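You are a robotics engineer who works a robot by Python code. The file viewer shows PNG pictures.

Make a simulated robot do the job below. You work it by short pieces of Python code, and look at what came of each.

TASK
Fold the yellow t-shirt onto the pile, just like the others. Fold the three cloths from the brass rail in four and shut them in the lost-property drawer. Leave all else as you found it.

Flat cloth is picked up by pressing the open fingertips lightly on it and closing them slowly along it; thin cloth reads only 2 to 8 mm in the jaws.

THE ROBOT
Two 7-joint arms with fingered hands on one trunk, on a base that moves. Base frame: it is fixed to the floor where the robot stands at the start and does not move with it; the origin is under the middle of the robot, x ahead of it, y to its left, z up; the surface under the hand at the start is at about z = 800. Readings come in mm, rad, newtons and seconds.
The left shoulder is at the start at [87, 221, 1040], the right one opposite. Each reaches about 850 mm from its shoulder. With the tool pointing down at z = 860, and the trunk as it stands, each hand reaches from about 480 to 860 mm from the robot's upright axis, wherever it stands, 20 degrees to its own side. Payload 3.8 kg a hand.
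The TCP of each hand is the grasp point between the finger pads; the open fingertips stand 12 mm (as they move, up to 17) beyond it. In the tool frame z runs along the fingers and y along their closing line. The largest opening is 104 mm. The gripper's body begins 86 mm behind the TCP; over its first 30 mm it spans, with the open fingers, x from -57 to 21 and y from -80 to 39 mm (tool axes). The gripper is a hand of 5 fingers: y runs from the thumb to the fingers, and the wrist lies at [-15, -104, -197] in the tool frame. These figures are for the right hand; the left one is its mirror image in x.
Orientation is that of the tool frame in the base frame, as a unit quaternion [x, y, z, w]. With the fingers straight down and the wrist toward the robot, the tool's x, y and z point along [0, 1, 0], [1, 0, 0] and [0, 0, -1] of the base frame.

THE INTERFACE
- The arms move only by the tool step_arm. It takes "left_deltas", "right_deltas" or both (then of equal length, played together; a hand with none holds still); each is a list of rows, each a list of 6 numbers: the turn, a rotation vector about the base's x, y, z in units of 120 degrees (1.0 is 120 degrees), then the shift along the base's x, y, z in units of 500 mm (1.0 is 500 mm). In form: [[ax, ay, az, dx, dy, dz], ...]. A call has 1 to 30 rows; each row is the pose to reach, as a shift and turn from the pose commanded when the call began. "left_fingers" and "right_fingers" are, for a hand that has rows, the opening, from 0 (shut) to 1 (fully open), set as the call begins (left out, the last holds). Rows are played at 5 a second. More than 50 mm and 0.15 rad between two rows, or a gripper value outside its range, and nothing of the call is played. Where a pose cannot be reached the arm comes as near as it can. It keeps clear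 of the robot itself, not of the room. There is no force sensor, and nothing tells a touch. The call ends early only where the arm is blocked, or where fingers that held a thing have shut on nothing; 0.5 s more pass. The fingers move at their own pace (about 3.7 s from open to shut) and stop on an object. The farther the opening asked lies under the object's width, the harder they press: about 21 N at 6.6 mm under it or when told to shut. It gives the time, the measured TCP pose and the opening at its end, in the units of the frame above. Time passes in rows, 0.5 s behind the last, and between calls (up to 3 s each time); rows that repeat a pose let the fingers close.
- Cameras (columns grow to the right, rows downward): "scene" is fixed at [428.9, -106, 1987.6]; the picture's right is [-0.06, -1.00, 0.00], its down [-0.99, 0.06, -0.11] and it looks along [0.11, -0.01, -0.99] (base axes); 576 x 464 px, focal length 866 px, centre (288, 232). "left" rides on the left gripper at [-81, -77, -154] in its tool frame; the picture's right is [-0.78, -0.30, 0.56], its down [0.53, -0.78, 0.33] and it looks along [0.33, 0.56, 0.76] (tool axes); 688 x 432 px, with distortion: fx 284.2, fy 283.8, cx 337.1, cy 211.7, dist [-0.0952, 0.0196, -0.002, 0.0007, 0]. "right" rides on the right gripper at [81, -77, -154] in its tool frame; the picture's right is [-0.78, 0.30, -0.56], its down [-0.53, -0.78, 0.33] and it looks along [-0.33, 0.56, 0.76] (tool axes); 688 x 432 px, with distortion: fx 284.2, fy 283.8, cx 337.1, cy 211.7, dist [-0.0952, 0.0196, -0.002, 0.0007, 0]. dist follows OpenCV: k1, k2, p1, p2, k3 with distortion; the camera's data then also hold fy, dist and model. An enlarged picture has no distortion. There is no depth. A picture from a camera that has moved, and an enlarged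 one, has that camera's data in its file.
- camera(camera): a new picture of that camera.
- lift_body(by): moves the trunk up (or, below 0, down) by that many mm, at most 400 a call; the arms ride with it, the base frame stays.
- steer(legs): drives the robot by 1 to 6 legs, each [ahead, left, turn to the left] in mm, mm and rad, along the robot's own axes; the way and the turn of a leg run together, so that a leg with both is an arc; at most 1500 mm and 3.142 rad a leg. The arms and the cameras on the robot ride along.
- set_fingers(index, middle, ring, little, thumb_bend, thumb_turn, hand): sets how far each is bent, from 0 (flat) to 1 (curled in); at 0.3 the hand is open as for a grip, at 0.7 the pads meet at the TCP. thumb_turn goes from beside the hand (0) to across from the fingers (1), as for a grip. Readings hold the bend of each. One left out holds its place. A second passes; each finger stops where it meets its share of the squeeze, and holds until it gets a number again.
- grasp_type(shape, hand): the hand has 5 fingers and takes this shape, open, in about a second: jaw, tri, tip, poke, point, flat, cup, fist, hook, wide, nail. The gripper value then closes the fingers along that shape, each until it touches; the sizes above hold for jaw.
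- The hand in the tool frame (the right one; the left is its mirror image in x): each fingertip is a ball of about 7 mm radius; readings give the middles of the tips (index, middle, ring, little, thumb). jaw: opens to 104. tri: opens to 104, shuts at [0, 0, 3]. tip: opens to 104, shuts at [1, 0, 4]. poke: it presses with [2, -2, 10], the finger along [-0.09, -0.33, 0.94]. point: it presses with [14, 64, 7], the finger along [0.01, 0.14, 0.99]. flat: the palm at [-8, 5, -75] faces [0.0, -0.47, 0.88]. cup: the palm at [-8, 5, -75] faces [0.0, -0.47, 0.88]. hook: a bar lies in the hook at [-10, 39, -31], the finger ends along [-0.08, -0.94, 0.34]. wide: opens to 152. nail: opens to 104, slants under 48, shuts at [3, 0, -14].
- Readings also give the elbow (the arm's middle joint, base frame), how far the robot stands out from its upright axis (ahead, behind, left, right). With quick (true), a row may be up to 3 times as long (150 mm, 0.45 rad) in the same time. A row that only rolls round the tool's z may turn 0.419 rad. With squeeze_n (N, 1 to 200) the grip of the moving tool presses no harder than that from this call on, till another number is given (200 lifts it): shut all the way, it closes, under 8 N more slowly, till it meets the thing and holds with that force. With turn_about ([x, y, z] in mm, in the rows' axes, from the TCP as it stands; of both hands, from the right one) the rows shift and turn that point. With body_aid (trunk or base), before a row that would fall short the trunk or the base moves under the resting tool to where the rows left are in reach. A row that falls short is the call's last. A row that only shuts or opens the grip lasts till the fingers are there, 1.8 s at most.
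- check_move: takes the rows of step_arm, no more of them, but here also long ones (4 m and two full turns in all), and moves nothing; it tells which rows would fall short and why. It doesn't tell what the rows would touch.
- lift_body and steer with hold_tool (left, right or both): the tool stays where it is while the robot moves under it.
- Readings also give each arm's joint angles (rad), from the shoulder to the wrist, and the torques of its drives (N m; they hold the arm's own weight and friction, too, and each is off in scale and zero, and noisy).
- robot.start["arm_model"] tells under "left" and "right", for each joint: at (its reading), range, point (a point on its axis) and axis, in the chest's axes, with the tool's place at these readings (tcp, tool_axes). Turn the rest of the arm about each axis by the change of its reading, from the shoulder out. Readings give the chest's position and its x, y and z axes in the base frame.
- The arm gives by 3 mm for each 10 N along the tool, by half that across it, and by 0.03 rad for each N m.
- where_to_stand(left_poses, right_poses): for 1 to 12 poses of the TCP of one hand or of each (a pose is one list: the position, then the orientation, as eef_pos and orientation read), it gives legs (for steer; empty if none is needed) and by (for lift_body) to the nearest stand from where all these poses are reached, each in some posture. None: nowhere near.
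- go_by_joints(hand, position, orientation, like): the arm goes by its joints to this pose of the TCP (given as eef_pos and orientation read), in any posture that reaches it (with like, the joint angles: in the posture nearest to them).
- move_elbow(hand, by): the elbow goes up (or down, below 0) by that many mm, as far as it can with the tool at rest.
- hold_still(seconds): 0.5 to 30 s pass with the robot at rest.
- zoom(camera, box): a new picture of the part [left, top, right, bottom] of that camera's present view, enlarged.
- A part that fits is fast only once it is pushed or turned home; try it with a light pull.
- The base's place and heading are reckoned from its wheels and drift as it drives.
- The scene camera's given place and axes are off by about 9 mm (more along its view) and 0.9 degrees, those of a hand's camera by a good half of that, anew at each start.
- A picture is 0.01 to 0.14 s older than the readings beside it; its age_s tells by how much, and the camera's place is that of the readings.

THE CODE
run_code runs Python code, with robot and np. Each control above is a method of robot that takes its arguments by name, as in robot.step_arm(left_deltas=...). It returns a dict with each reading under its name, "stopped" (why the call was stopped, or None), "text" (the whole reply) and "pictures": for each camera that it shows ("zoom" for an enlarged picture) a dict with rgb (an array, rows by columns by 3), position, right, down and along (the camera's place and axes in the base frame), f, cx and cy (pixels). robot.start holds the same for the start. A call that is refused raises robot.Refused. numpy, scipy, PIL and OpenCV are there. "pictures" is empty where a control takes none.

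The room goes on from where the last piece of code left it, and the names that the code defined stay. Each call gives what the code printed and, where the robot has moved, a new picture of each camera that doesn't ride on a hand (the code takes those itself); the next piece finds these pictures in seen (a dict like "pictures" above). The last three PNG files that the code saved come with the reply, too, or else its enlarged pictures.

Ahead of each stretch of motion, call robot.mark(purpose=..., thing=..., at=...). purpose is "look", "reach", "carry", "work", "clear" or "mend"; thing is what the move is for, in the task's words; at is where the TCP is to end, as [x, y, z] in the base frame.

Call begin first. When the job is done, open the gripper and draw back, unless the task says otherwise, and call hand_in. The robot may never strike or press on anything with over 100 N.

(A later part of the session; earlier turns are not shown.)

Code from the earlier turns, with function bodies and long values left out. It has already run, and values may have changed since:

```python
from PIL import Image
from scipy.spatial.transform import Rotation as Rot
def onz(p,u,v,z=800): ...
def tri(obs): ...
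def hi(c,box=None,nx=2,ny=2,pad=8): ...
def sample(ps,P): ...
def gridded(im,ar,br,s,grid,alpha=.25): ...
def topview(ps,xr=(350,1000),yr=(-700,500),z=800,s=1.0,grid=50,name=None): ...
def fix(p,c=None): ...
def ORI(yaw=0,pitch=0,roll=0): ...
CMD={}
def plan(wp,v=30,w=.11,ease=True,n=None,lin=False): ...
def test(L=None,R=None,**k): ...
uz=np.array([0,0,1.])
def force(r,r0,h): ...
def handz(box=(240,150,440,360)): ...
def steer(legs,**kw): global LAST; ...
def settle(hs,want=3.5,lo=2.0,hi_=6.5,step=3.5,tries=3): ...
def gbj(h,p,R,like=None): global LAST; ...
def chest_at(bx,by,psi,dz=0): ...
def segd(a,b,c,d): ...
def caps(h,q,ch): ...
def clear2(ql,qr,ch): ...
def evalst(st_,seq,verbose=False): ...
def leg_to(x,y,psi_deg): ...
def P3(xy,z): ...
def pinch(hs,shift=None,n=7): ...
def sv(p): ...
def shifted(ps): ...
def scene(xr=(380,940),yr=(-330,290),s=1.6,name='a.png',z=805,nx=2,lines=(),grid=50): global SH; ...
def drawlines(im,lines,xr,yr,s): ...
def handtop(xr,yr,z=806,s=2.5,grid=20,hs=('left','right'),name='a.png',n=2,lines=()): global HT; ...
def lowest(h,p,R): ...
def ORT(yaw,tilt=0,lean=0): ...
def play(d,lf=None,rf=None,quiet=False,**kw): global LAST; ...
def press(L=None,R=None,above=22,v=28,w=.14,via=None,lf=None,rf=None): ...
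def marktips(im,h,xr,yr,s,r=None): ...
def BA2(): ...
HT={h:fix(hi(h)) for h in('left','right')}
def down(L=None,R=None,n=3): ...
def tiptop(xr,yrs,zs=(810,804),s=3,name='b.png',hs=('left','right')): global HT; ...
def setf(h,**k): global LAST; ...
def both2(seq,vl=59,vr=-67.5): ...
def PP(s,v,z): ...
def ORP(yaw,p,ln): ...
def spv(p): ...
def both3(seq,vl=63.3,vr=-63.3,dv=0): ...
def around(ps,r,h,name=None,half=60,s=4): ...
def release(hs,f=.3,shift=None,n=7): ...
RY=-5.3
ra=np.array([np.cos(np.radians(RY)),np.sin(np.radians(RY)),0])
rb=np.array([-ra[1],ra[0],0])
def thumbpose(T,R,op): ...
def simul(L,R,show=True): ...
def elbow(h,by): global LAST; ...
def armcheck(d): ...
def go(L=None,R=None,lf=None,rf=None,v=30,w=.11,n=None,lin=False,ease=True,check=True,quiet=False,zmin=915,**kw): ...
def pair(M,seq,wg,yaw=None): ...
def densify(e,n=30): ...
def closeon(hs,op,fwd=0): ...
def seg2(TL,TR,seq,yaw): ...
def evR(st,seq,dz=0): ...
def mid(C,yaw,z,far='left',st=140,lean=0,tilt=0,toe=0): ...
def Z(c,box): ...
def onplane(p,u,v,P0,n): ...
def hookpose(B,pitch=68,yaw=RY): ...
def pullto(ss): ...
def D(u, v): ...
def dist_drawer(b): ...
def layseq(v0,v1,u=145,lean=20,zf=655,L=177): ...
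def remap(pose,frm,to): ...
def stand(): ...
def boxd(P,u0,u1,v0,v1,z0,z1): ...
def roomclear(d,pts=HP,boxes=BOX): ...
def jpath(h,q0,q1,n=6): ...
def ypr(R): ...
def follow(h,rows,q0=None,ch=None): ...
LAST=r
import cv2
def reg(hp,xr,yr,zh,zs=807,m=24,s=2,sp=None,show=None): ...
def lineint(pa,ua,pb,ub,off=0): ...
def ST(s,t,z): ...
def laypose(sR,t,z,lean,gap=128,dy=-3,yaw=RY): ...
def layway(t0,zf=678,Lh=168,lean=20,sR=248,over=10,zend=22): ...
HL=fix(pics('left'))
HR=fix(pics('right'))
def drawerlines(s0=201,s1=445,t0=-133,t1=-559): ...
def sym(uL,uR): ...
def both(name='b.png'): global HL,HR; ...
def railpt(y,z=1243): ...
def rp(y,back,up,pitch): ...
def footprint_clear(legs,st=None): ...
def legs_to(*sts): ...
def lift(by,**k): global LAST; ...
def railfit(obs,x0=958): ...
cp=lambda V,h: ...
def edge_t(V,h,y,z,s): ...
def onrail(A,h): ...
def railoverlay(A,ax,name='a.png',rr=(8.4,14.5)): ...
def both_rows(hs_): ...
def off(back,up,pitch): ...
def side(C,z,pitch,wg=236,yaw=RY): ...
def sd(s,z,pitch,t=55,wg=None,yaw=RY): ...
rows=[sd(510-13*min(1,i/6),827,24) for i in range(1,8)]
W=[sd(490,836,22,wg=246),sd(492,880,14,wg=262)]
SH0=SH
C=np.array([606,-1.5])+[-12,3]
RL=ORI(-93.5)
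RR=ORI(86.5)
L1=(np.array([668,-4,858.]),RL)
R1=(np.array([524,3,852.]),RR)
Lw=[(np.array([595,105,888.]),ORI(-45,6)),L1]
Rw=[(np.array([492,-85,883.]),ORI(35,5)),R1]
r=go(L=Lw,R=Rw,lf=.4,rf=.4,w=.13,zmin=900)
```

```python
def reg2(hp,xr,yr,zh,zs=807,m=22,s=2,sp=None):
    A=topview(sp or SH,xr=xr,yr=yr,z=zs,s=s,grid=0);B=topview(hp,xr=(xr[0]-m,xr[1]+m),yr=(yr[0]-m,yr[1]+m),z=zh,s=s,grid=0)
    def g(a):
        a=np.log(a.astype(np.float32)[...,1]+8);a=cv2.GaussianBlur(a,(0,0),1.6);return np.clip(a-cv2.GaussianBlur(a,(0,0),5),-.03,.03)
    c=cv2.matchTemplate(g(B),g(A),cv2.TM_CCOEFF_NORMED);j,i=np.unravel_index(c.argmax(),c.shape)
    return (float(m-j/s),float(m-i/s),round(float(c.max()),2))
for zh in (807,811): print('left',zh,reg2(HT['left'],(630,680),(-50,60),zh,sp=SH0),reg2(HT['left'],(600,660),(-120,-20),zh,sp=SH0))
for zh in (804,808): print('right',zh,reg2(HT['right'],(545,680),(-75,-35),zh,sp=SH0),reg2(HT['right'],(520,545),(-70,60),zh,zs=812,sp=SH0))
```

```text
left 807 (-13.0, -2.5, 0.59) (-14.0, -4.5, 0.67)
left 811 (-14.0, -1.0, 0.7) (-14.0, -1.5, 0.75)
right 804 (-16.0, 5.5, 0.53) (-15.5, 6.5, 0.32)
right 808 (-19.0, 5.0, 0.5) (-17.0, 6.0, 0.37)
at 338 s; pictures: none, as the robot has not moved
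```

```python
def pressdown(L,R,base=0.5):
    d={}
    for h,a in (('left',L),('right',R)):
        p0=CMD[h][0];p1=P3(a[0],a[1]-base+.5)
        d[h]=[(np.r_[p0[:2]+(p1[:2]-p0[:2])*min(1,k*1.6),p0[2]+(p1[2]-p0[2])*k],a[2]) for k in (.38,.7,.9,1)]
    play(d,quiet=True);return settle(['left','right'],want=3+base,lo=1.6+base,hi_=6+base)
R0=LAST
r=pressdown(((662,-4.5),814.3,RL),((519,8.2),808.5,RR),base=-2)
print(force(r,R0,'left').round(1),force(r,R0,'right').round(1))
handz()
```

```text
t=340.3
 left [663.1  -5.2 821.9] err [ 1.1 -0.7  2. ] rot 0.005 w 39.2
 right [520.2   8.1 816. ] err [ 1.2 -0.1  1.6] rot 0.007 w 40.8
[-0.2  3.1  7.4] [ 1.3 -2.3  6.7]
at 340 s; pictures: scene, 1168_zoom.png, 1169_zoom.png
```

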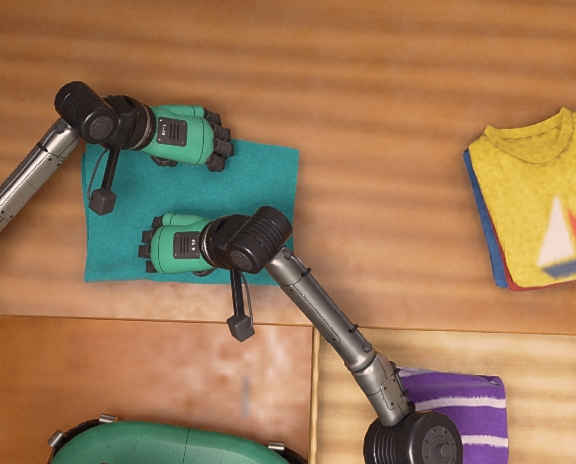

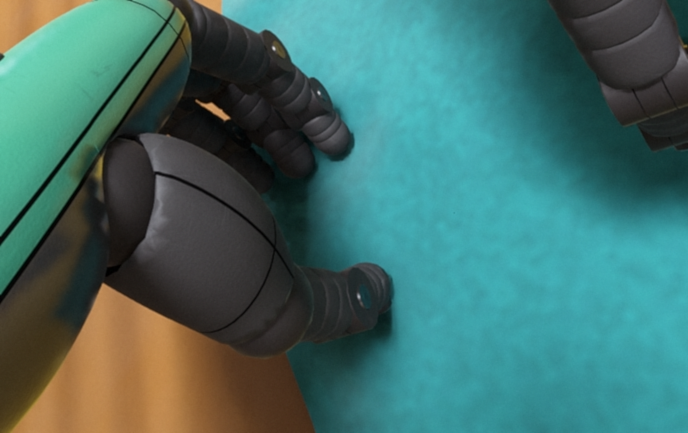

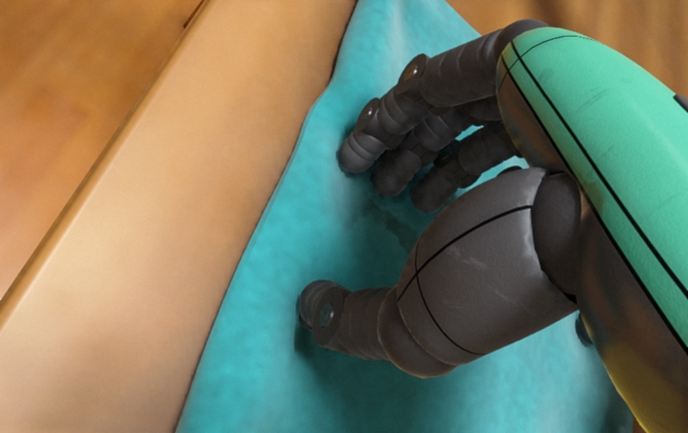

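```python
robot.mark(purpose='work',thing='fold the teal cloth in four',at=[519,8,985])
r=pinch(['left','right'],n=8)
pl,prr=CMD['left'][0],CMD['right'][0]
r=play({'left':[(pl+uz*z,RL) for z in (6,16,32,48)],'right':[(prr+uz*z,RR) for z in (6,16,32,48)]})
both()
```

```text
t=344.2
 left [662.7  -5.7 823.2] err [ 0.7 -1.2  3.3] rot 0.004 w 0.0
 right [520.3   8.3 816.4] err [1.3 0.1 2. ] rot 0.004 w 0.0
t=345.4
 left [663.   -4.9 866.2] err [ 1.  -0.4 -1.7] rot 0.005 w 0.0
 right [520.6   7.6 861. ] err [ 1.6 -0.6 -1.4] rot 0.006 w 0.0
at 345 s; pictures: scene, b.png
```

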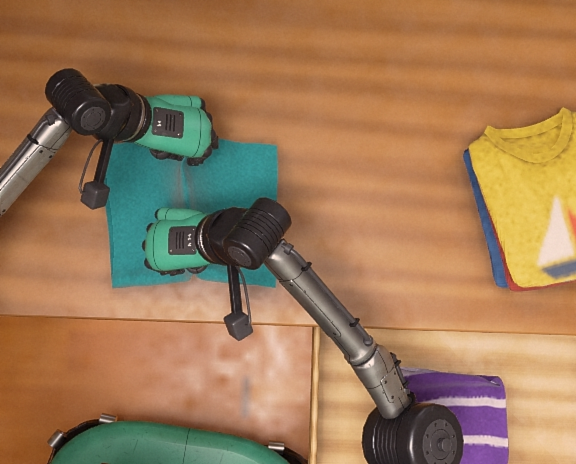

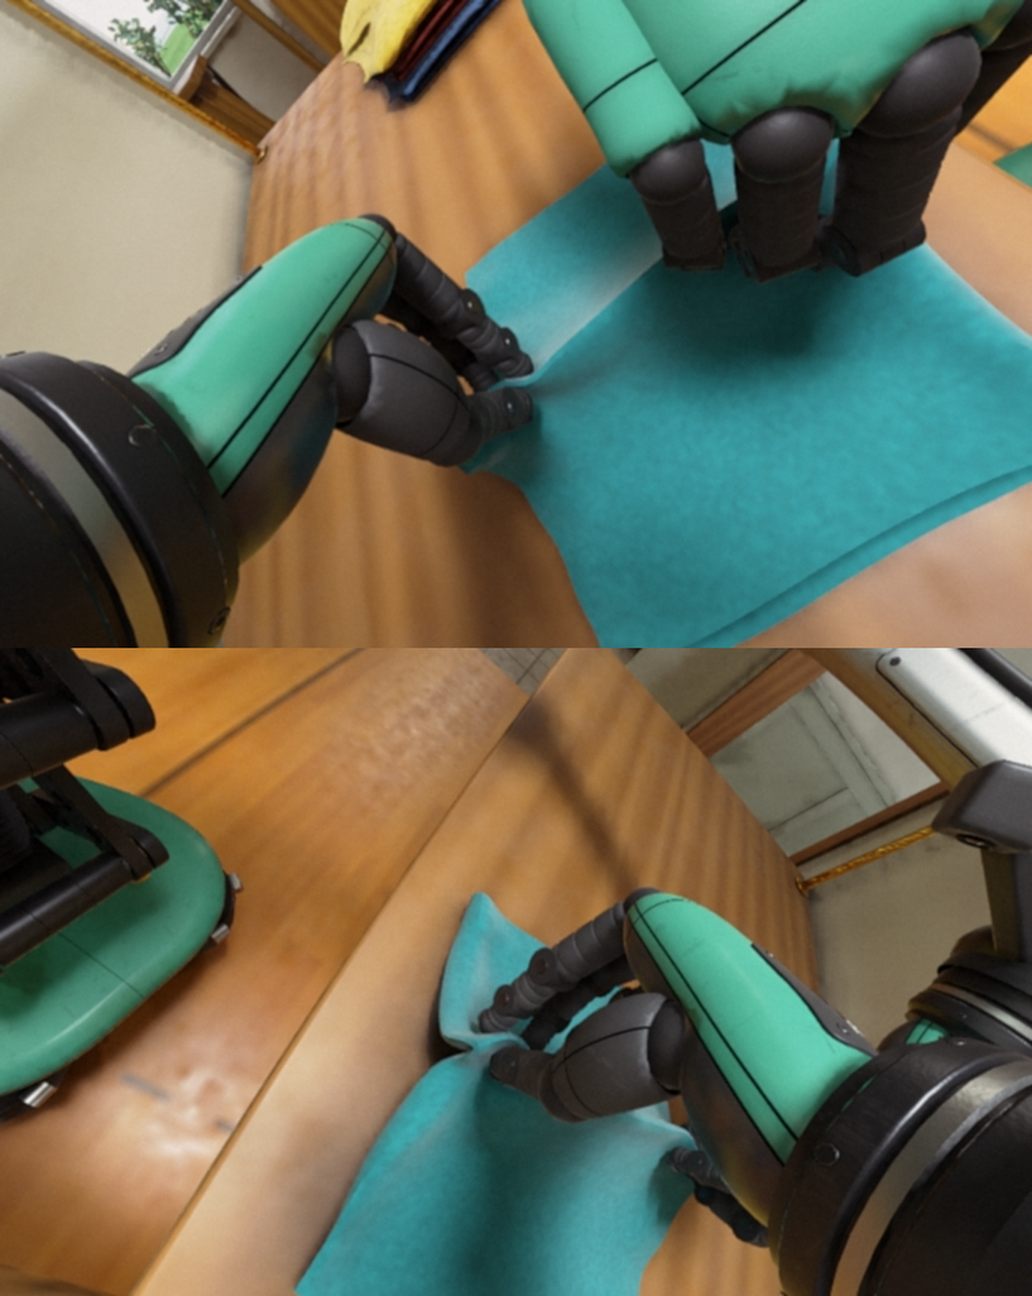

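```python
SL=(-150,-20,-33)
for sts in ([SL],[(-90,85,-22),SL]): print(footprint_clear(legs_to(*sts)))
test(L=[(P3(pl[:2],978),RL)],R=[(P3(prr[:2],972),RR)])
print('gap',np.linalg.norm((pl-prr)[:2]))
```

```text
(34, (-150, -20, np.float64(-33.0)))
(54, (-150, -20, np.float64(-33.0)))
6 rows: every row is in reach
gap 143.5628433822624
at 345 s; pictures: scene
```

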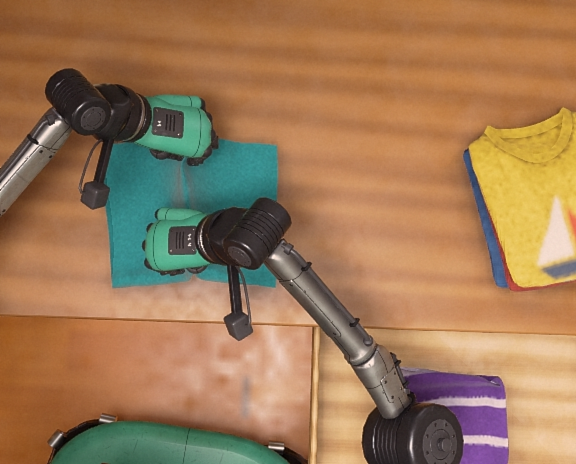

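```python
SL=(-165,-5,-34)
print(footprint_clear(legs_to(SL)),evalst(SL,[laypose(235,-250,900,0,gap=144),laypose(235,-392,706,18,gap=144),laypose(235,-415,712,15,gap=144)]))
r=go(L=[(P3(pl[:2],978),RL)],R=[(P3(prr[:2],972),RR)],v=26)
robot.mark(purpose='carry',thing='teal cloth into the drawer',at=[198,-412,706])
steer([leg_to(*SL)])
W=[laypose(235,-255,935,0,gap=144,dy=-7)]
test(L=[w[0] for w in W],R=[w[1] for w in W]);simul([w[0] for w in W],[w[1] for w in W])
both()
```

```text
(38, (-165, -5, np.float64(-34.0))) [(0, 0, 36, 191), (7, 0, 38, 123), (16, 0, 39, 125)]
t=347.0
 left [662.5  -5.4 975.5] err [ 0.5 -0.9 -2.5] rot 0.005 w 0.0
 right [520.3   8.2 969.9] err [ 1.3  0.  -2.1] rot 0.006 w 0.0
steer None [-164.0, -6.2, -0.594] [385.4, -362.7, 976.2] [258.8, -296.0, 970.2] [720.0, 330.0, 330.0, 390.0]
5 rows: every row is in reach
ik [0. 0.] clear [ 34. 178.] min z elbow/wrist [1029. 1135.  956. 1129.] elbows [ 322.  113. 1029.] [ -52. -462.  956.]
at 349 s; pictures: scene, b.png
```

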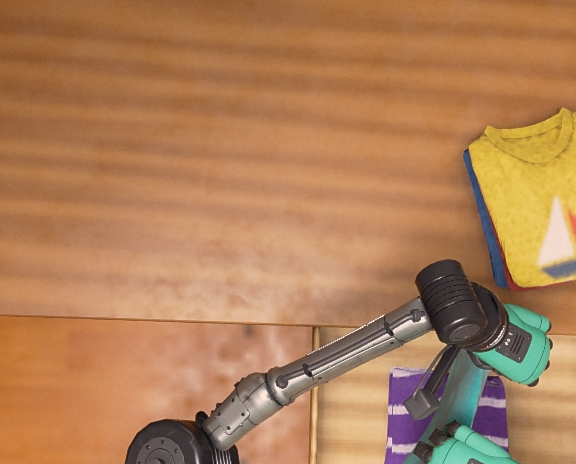

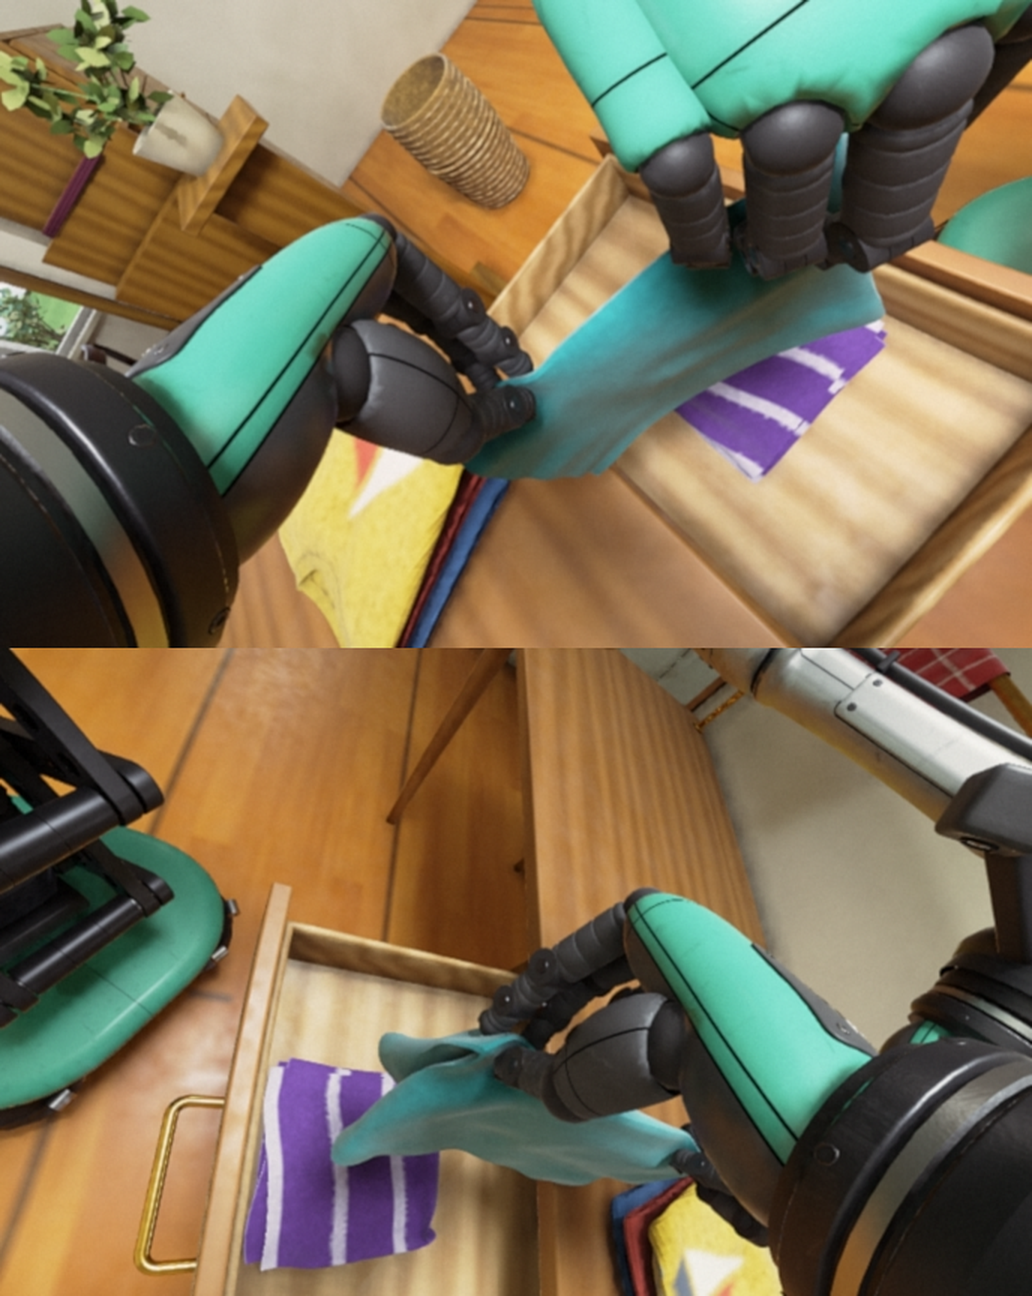

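```python
HT0={h:fix(hi(h)) for h in ('left','right')}
W=[laypose(238,-225,925,0,gap=144,dy=-7)]
r=go(L=[w[0] for w in W],R=[w[1] for w in W],v=24,zmin=880)
both()
def stview(ps,sr,tr,z,s=2,grid=20):
    S,T=np.meshgrid(np.arange(sr[1],sr[0],-1/s),np.arange(tr[1],tr[0],-1/s),indexing='ij')
    im=sample(ps,S[...,None]*ra+T[...,None]*rb+uz*z)
    return gridded(im,sr,tr,s,grid) if grid else im
Image.fromarray(np.hstack([stview(HT0['left'],(160,470),(-460,-110),684),stview(HT0['right'],(160,470),(-460,-110),678)])).save('a.png')
```

```text
t=354.3
 left [ 359.5 -265.8  927.6] err [ 0.6  0.5 -0.4] rot 0.005 w 0.0
 right [ 217.8 -245.   921.4] err [ 1.6  1.  -0.6] rot 0.004 w 0.0
at 354 s; pictures: scene, b.png, a.png
```

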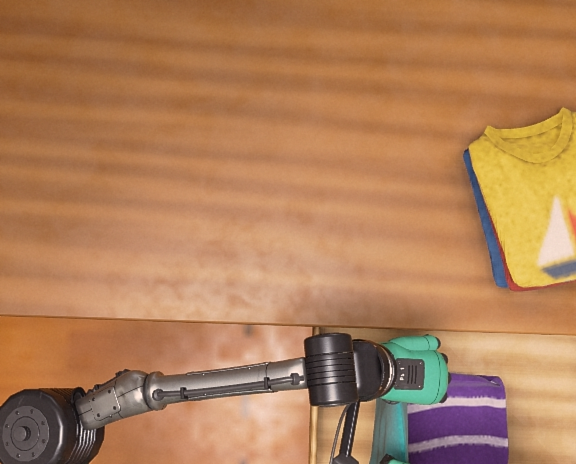

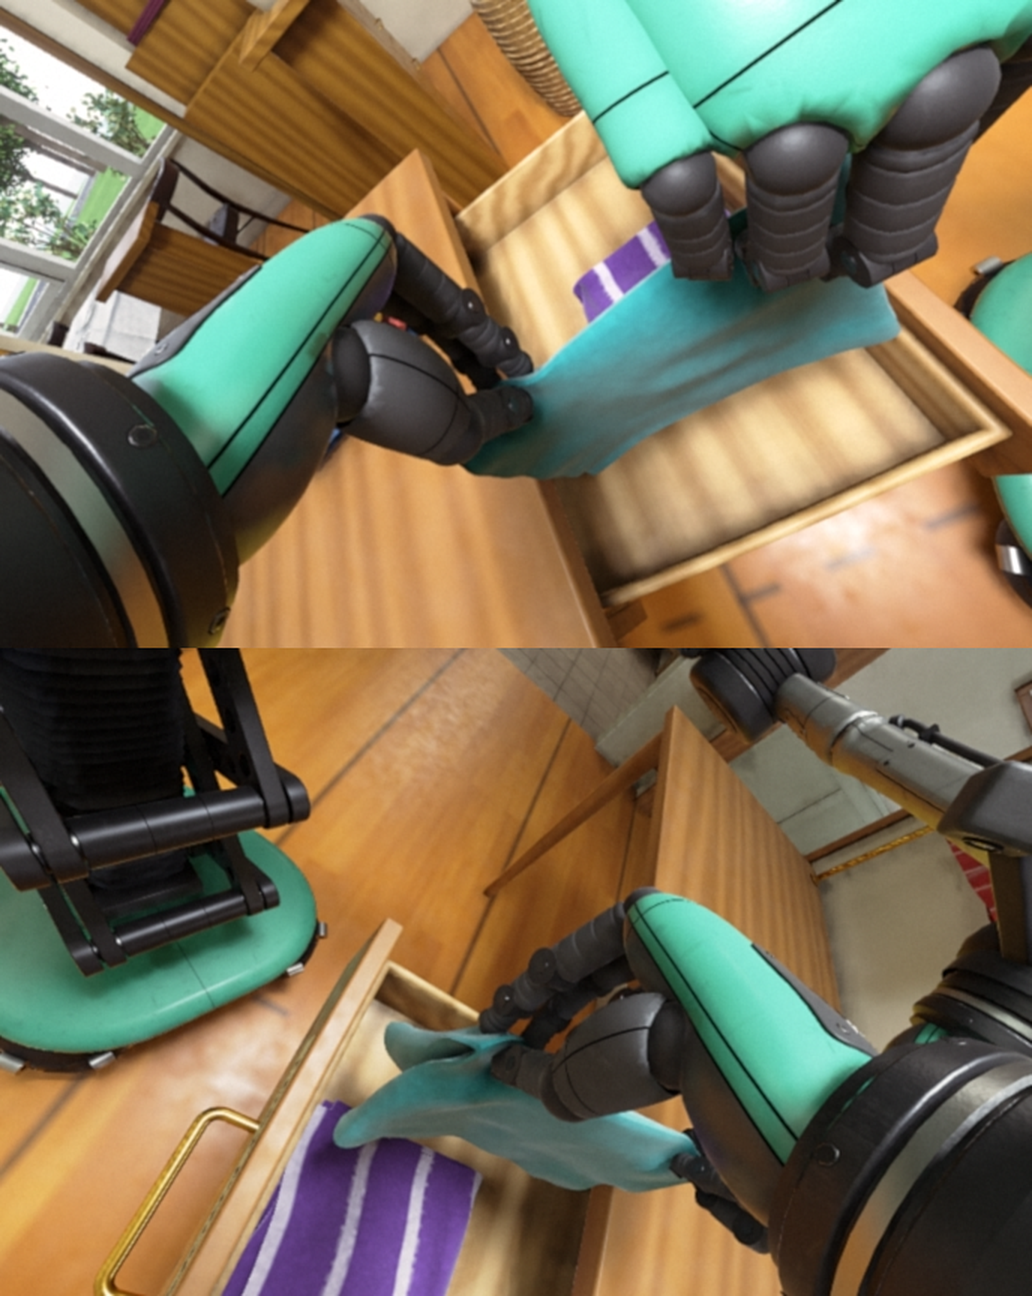

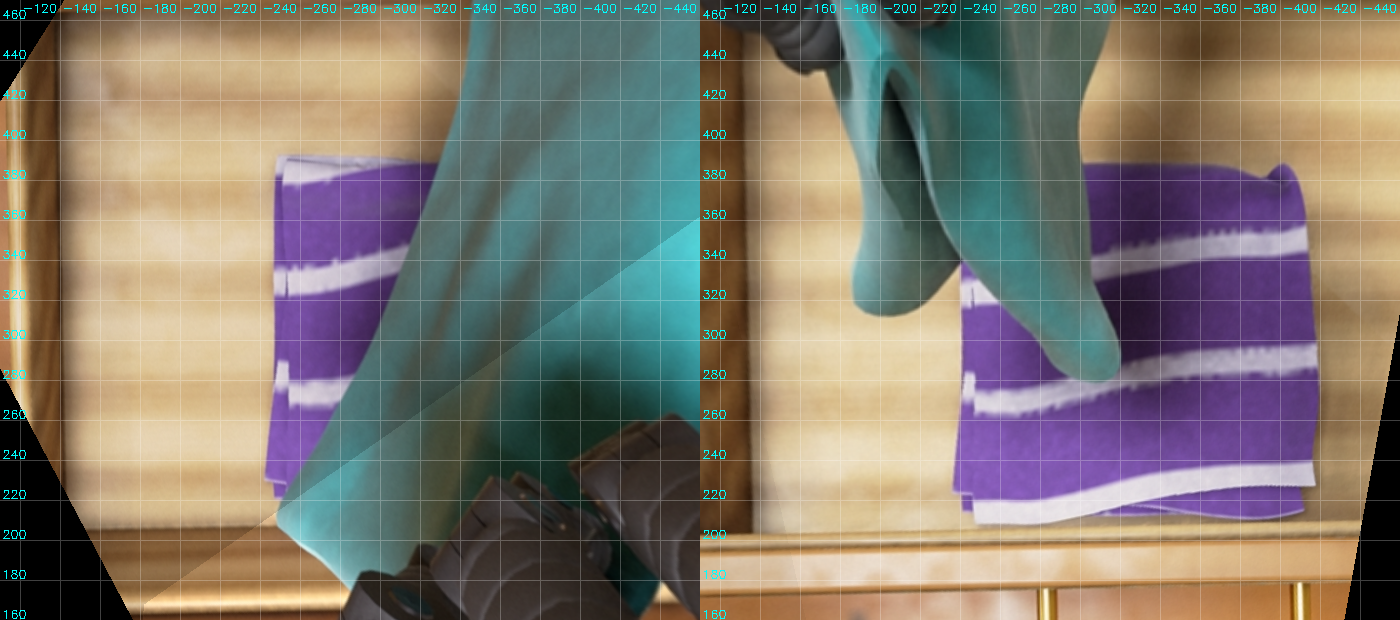

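```python
def st_(X): return (round(X@ra),round(X@rb),round(X[2]))
X,e=tri([(HR,388/1.5,(1040-648)/1.5),(HL,897/1.5,330/1.5)]);print('left near',st_(X),e)
for z in (790,800):
    print(z,'right near',st_(onz(HR,338/1.5,(1138-648)/1.5,z)),'right far',st_(onz(HR,590/1.5,(1188-648)/1.5,z)),'left far',st_(onz(HL,597/1.5,474/1.5,z+6)))
for nm,p,u,v,z in [('R inner top',HR,391,973-648,741),('L inner top',HL,992,432,747),('L table edge',HL,600,610,803),('L table edge2',HL,447,215,803),('R table edge',HR,607,1220-648,797)]:
    print(nm,st_(onz(p,u/1.5,v/1.5,z)))
ZR=Z('right',(200,220,480,400));Image.fromarray(ZR['rgb']).resize((1376,866),Image.LANCZOS).save('a.png')
```

```text
left near (214, -203, 786) [1.4496893307674084, 1.4496893307673713]
790 right near (214, -276, 790) right far (424, -236, 790) left far (406, -206, 796)
800 right near (211, -277, 800) right far (414, -238, 800) left far (403, -204, 806)
R inner top (200, -135, 741)
L inner top (201, -138, 747)
L table edge (436, -132, 803)
L table edge2 (446, -506, 803)
R table edge (442, -255, 797)
at 356 s; pictures: a.png
```

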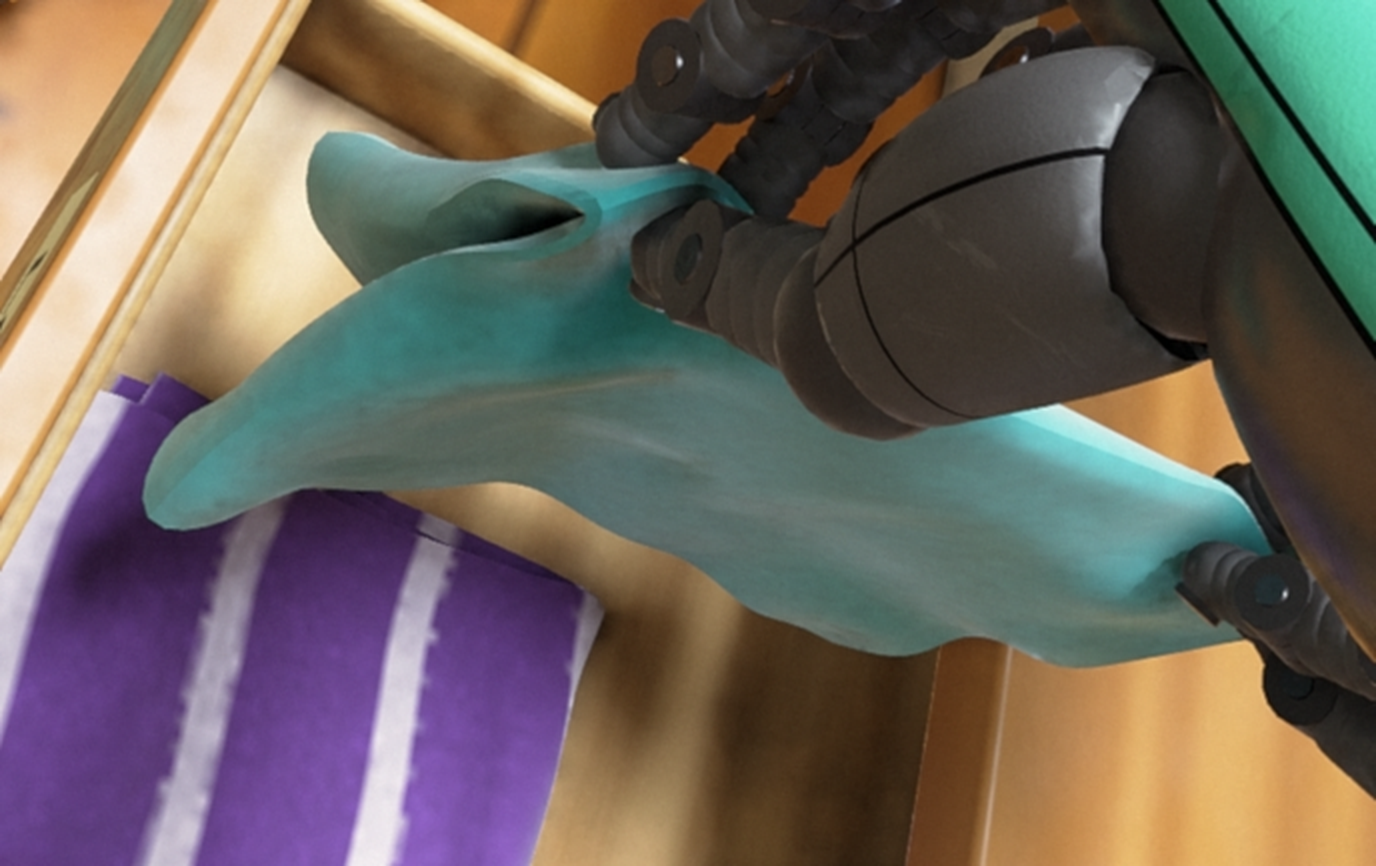

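```python
def lay2(sR,t,z,lean,gap,dy,tilt=4):
    Rz=Rot.from_euler('z',RY,degrees=True)
    return (ST(sR+gap,t+dy,z+3),Rz*ORT(-90,tilt,lean)),(ST(sR,t,z-3),Rz*ORT(90,0,lean))
TL=lambda t,z,lean:lay2(234,t,z,lean,144,-6)
W=[TL(-198,870,14),TL(-192,822,25),TL(-215,802,27),TL(-275,790,27),TL(-315,768,24)]
W2=[TL(-355,735,19),TL(-380,709,14)]
test(L=[w[0] for w in W+W2+[TL(-400,712,12)]],R=[w[1] for w in W+W2+[TL(-400,712,12)]]);simul([w[0] for w in W+W2],[w[1] for w in W+W2])
print(roomclear(plan({'left':[w[0] for w in W+W2],'right':[w[1] for w in W+W2]})))
```

```text
14 rows: every row is in reach
ik [0. 0.] clear [ 28. 152.] min z elbow/wrist [968. 929. 852. 872.] elbows [245. -55. 968.] [-117. -458.  877.]
{'left': {'front': (101, 13, 11), 'lwall': (81, 5, 4), 'rwall': (95, 13, 6), 'table': (22, 13, 7), 'pile': (82, 8, 7)}, 'right': {'front': (-4, 13, 9), 'lwall': (73, 5, 5), 'rwall': (74, 13, 12), 'table': (161, 13, 8), 'pile': (210, 12, 12)}}
at 356 s; pictures: scene
```

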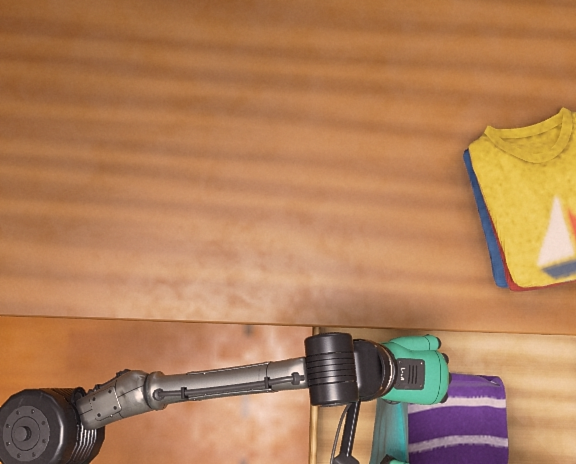

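```python
r=go(L=[w[0] for w in W],R=[w[1] for w in W],v=18,zmin=850)
both()
```

```text
t=359.4
 left [ 347.2 -354.7  770.2] err [ 0.5 -0.2 -0.8] rot 0.004 w 0.0
 right [ 205.4 -334.4  765.1] err [1.5 0.9 0.1] rot 0.004 w 0.0
at 359 s; pictures: scene, b.png
```

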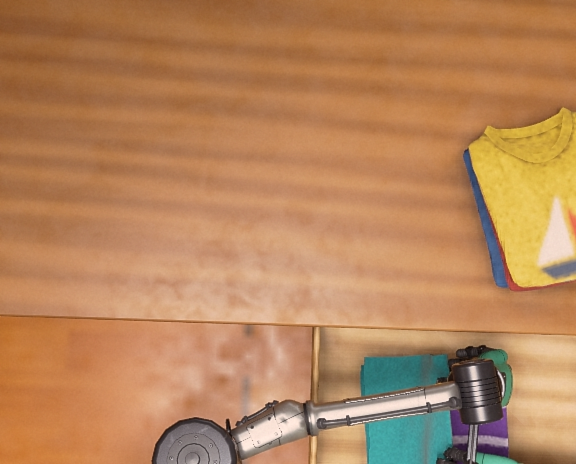

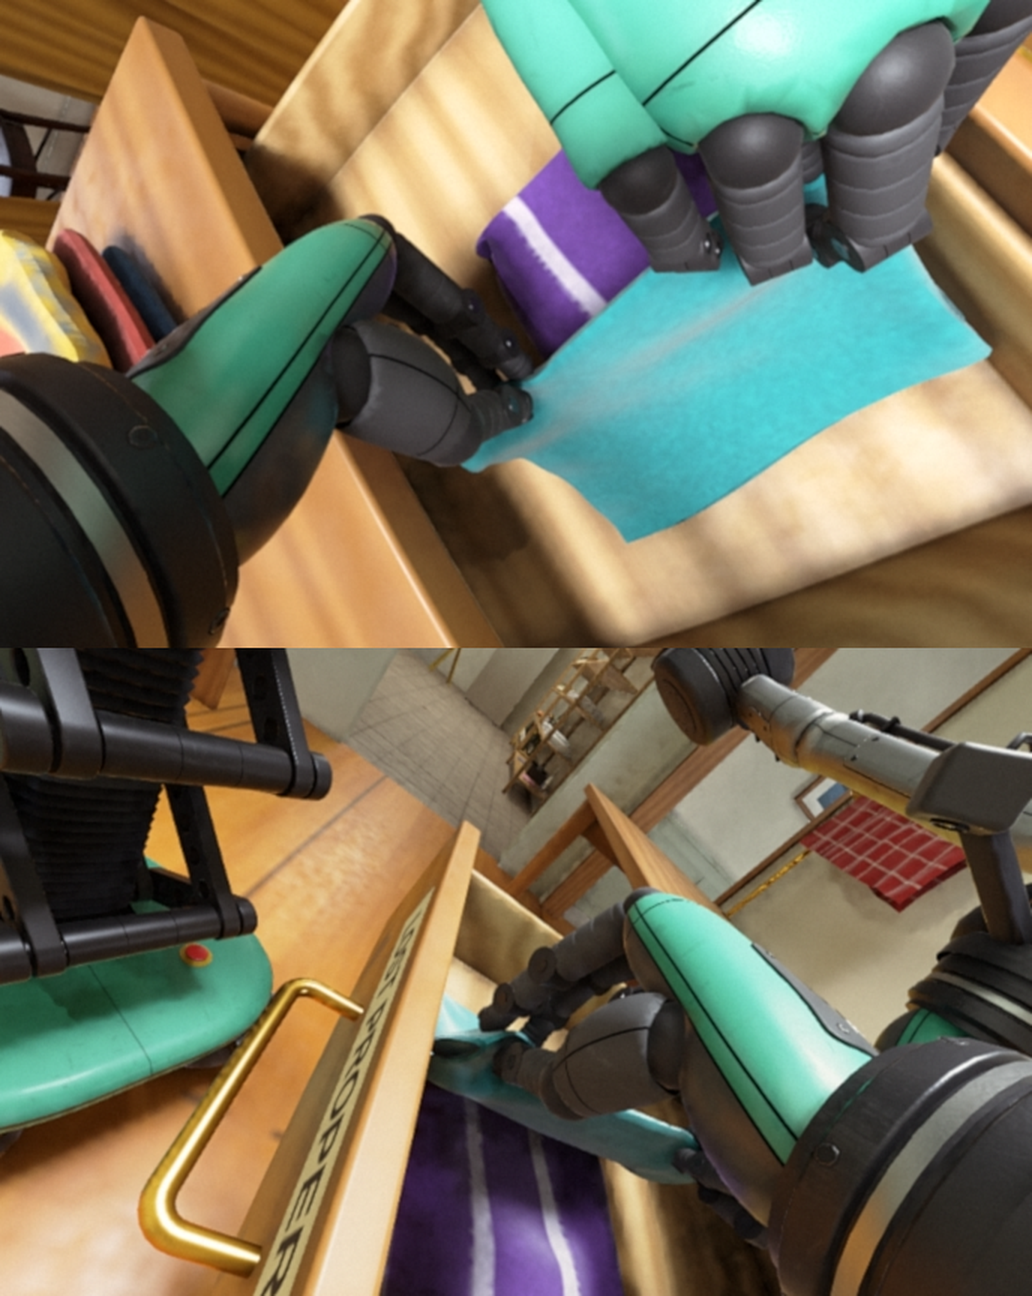

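```python
ZR=Z('right',(260,220,420,330));a=np.clip((ZR['rgb']/255.)**.6*255,0,255).astype(np.uint8);Image.fromarray(a).resize((1376,866),Image.LANCZOS).save('a.png')
Image.fromarray(stview(fix(hi('left')),(160,470),(-460,-110),684,s=3)).save('b.png')
```

```text
at 359 s; pictures: a.png, b.png
```

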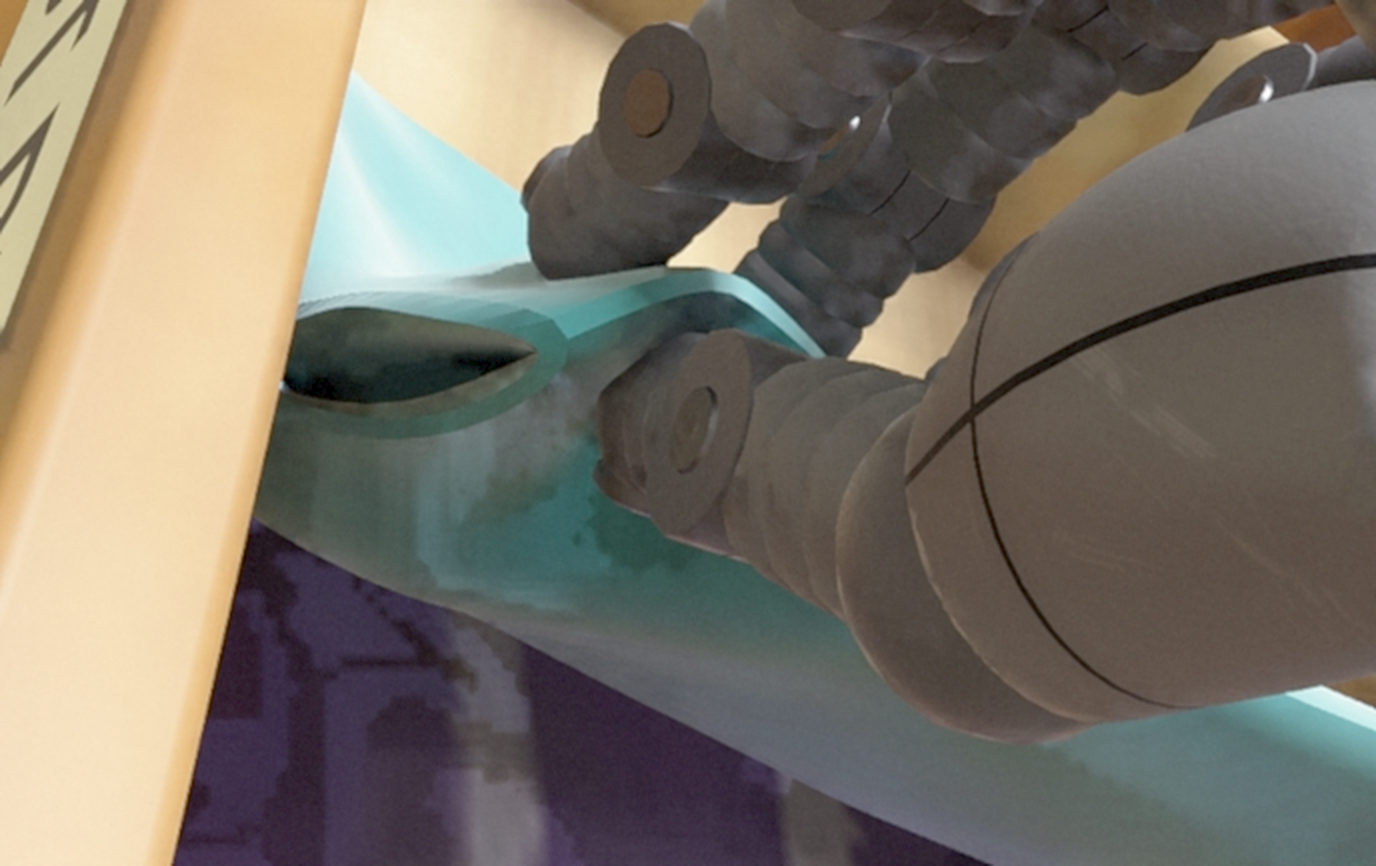

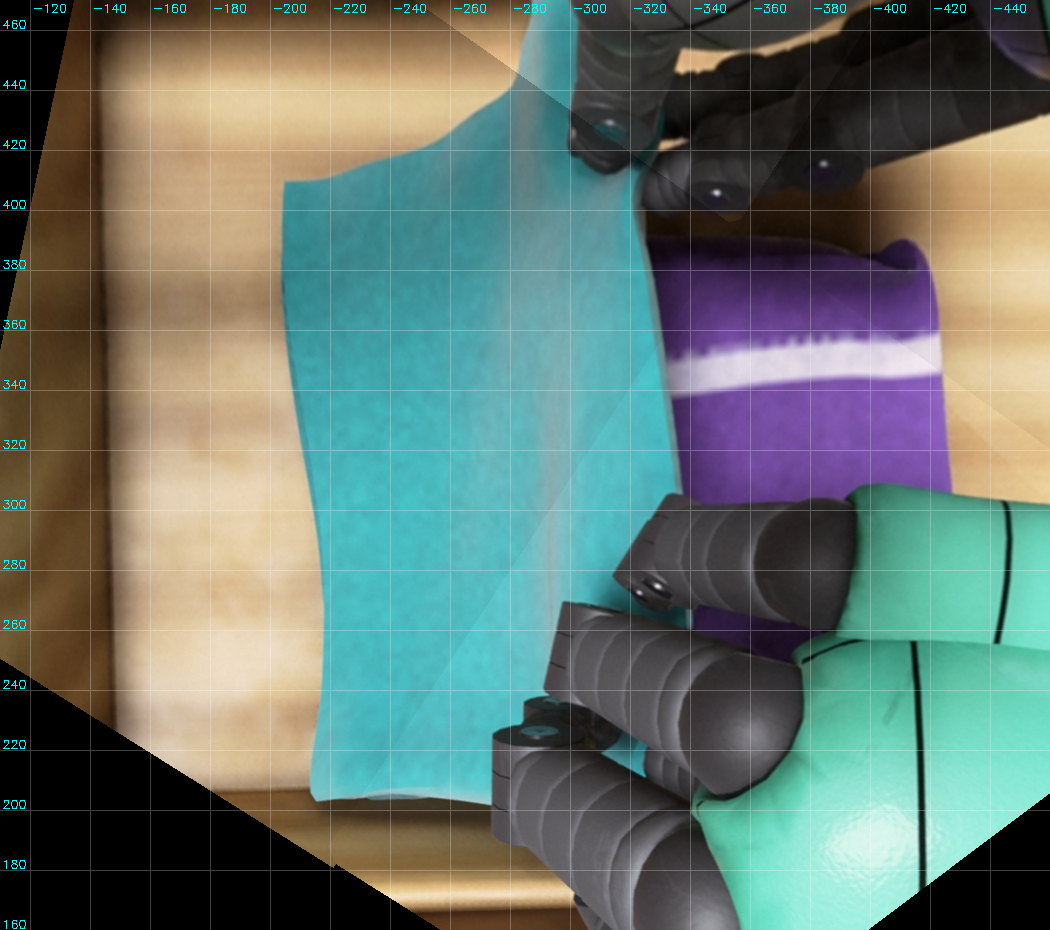

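```python
W2=[TL(-340,765,23),TL(-366,738,18),TL(-382,711,14)]
r=go(L=[w[0] for w in W2],R=[w[1] for w in W2],v=16,zmin=850)
both()
Image.fromarray(stview(fix(hi('left')),(160,470),(-460,-110),694,s=3)).save('a.png')
```

```text
t=361.4
 left [ 341.2 -421.3  713.5] err [ 0.7 -0.  -0.5] rot 0.004 w 0.0
 right [ 199.1 -400.8  708. ] err [1.4 1.2 0. ] rot 0.004 w 0.0
at 361 s; pictures: scene, b.png, a.png
```

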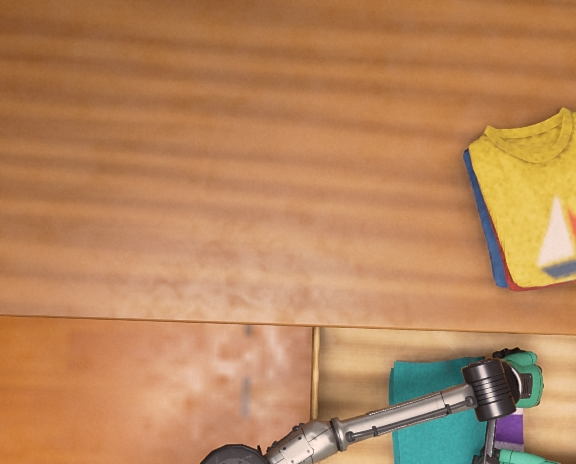

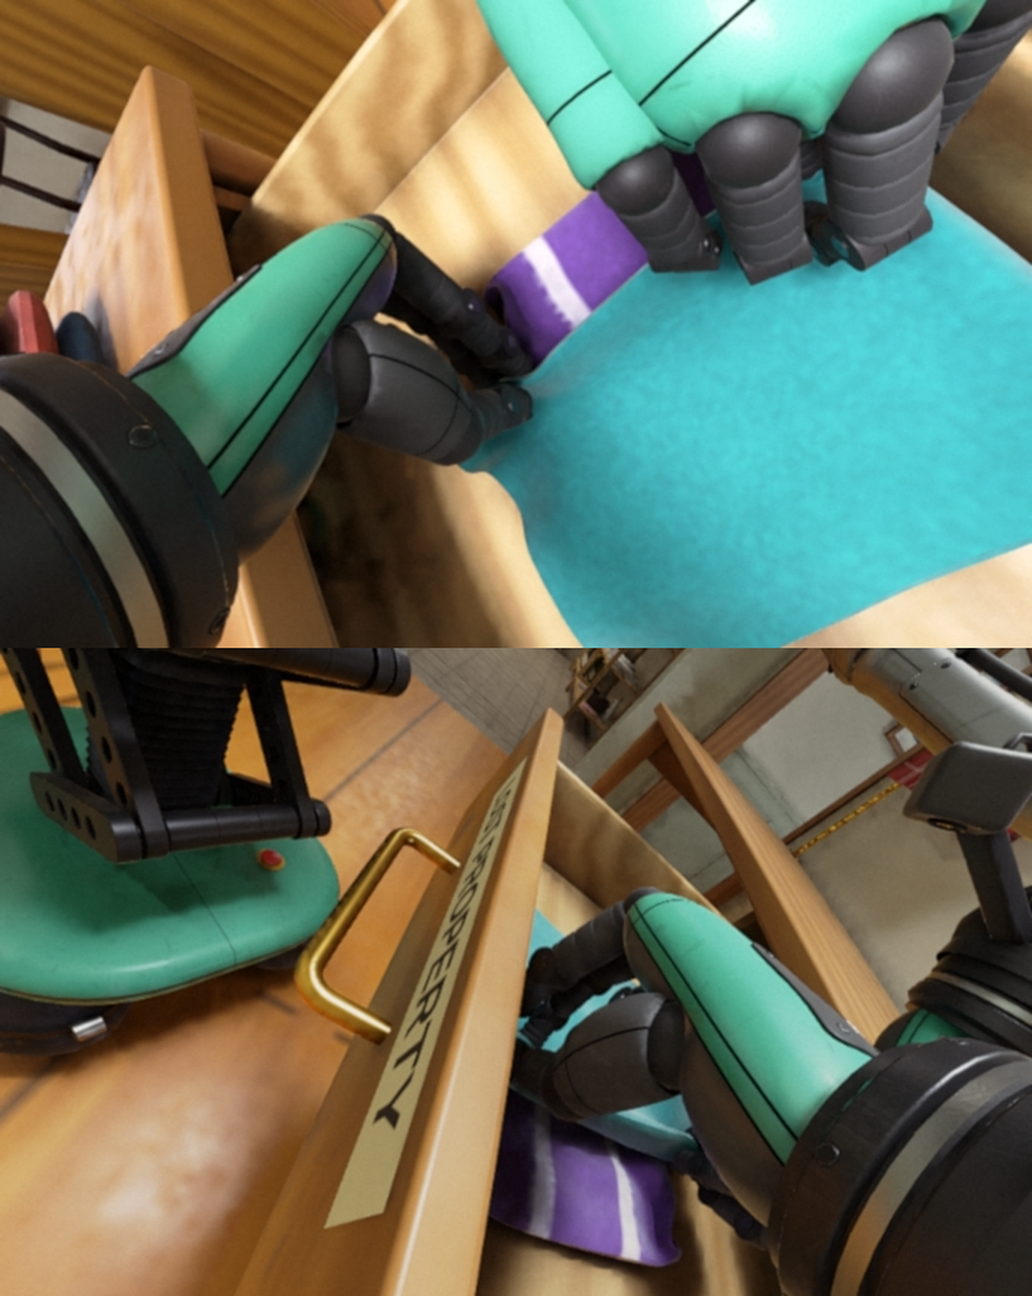

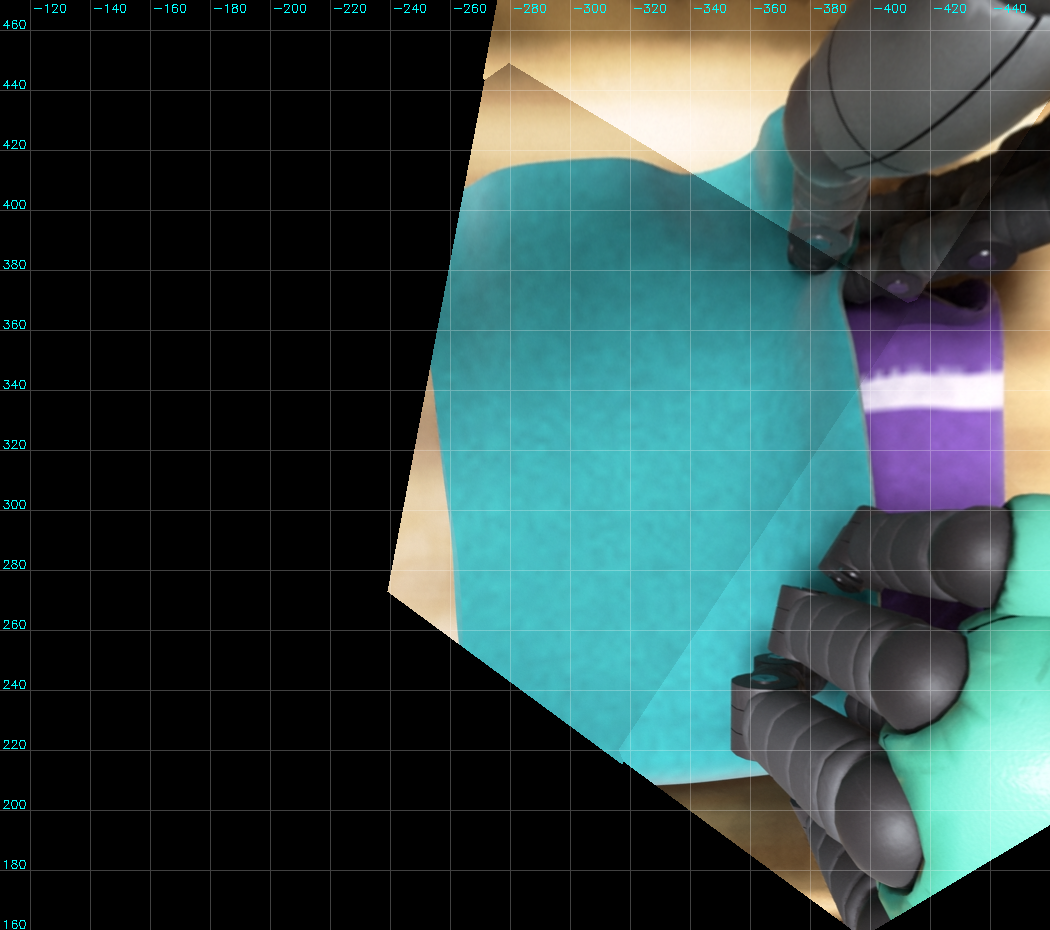

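```python
robot.mark(purpose='clear',thing='teal cloth',at=[198,-425,760])
rows=[TL(-382-13*min(1,i/6),710,14) for i in range(1,8)]
r=play({'left':[a[0] for a in rows],'right':[a[1] for a in rows]},lf=.34,rf=.34)
W=[TL(-401,722,12),TL(-402,768,5)]
r=go(L=[w[0] for w in W],R=[w[1] for w in W],n=5,zmin=850)
both()
scene(xr=(220,460),yr=(-540,-170),s=3,z=690,grid=20,nx=3)
```

```text
t=363.2
 left [ 340.2 -433.8  712.8] err [ 0.9  0.4 -0.2] rot 0.006 w 33.5
 right [ 197.8 -414.   706.8] err [ 1.3  0.9 -0.2] rot 0.004 w 37.1
t=364.7
 left [ 339.8 -441.1  771.3] err [1.1 0.1 0.3] rot 0.005 w 33.5
 right [ 196.9 -420.7  764.9] err [ 1.   1.2 -0.1] rot 0.004 w 37.1
at 365 s; pictures: scene, b.png, a.png
```

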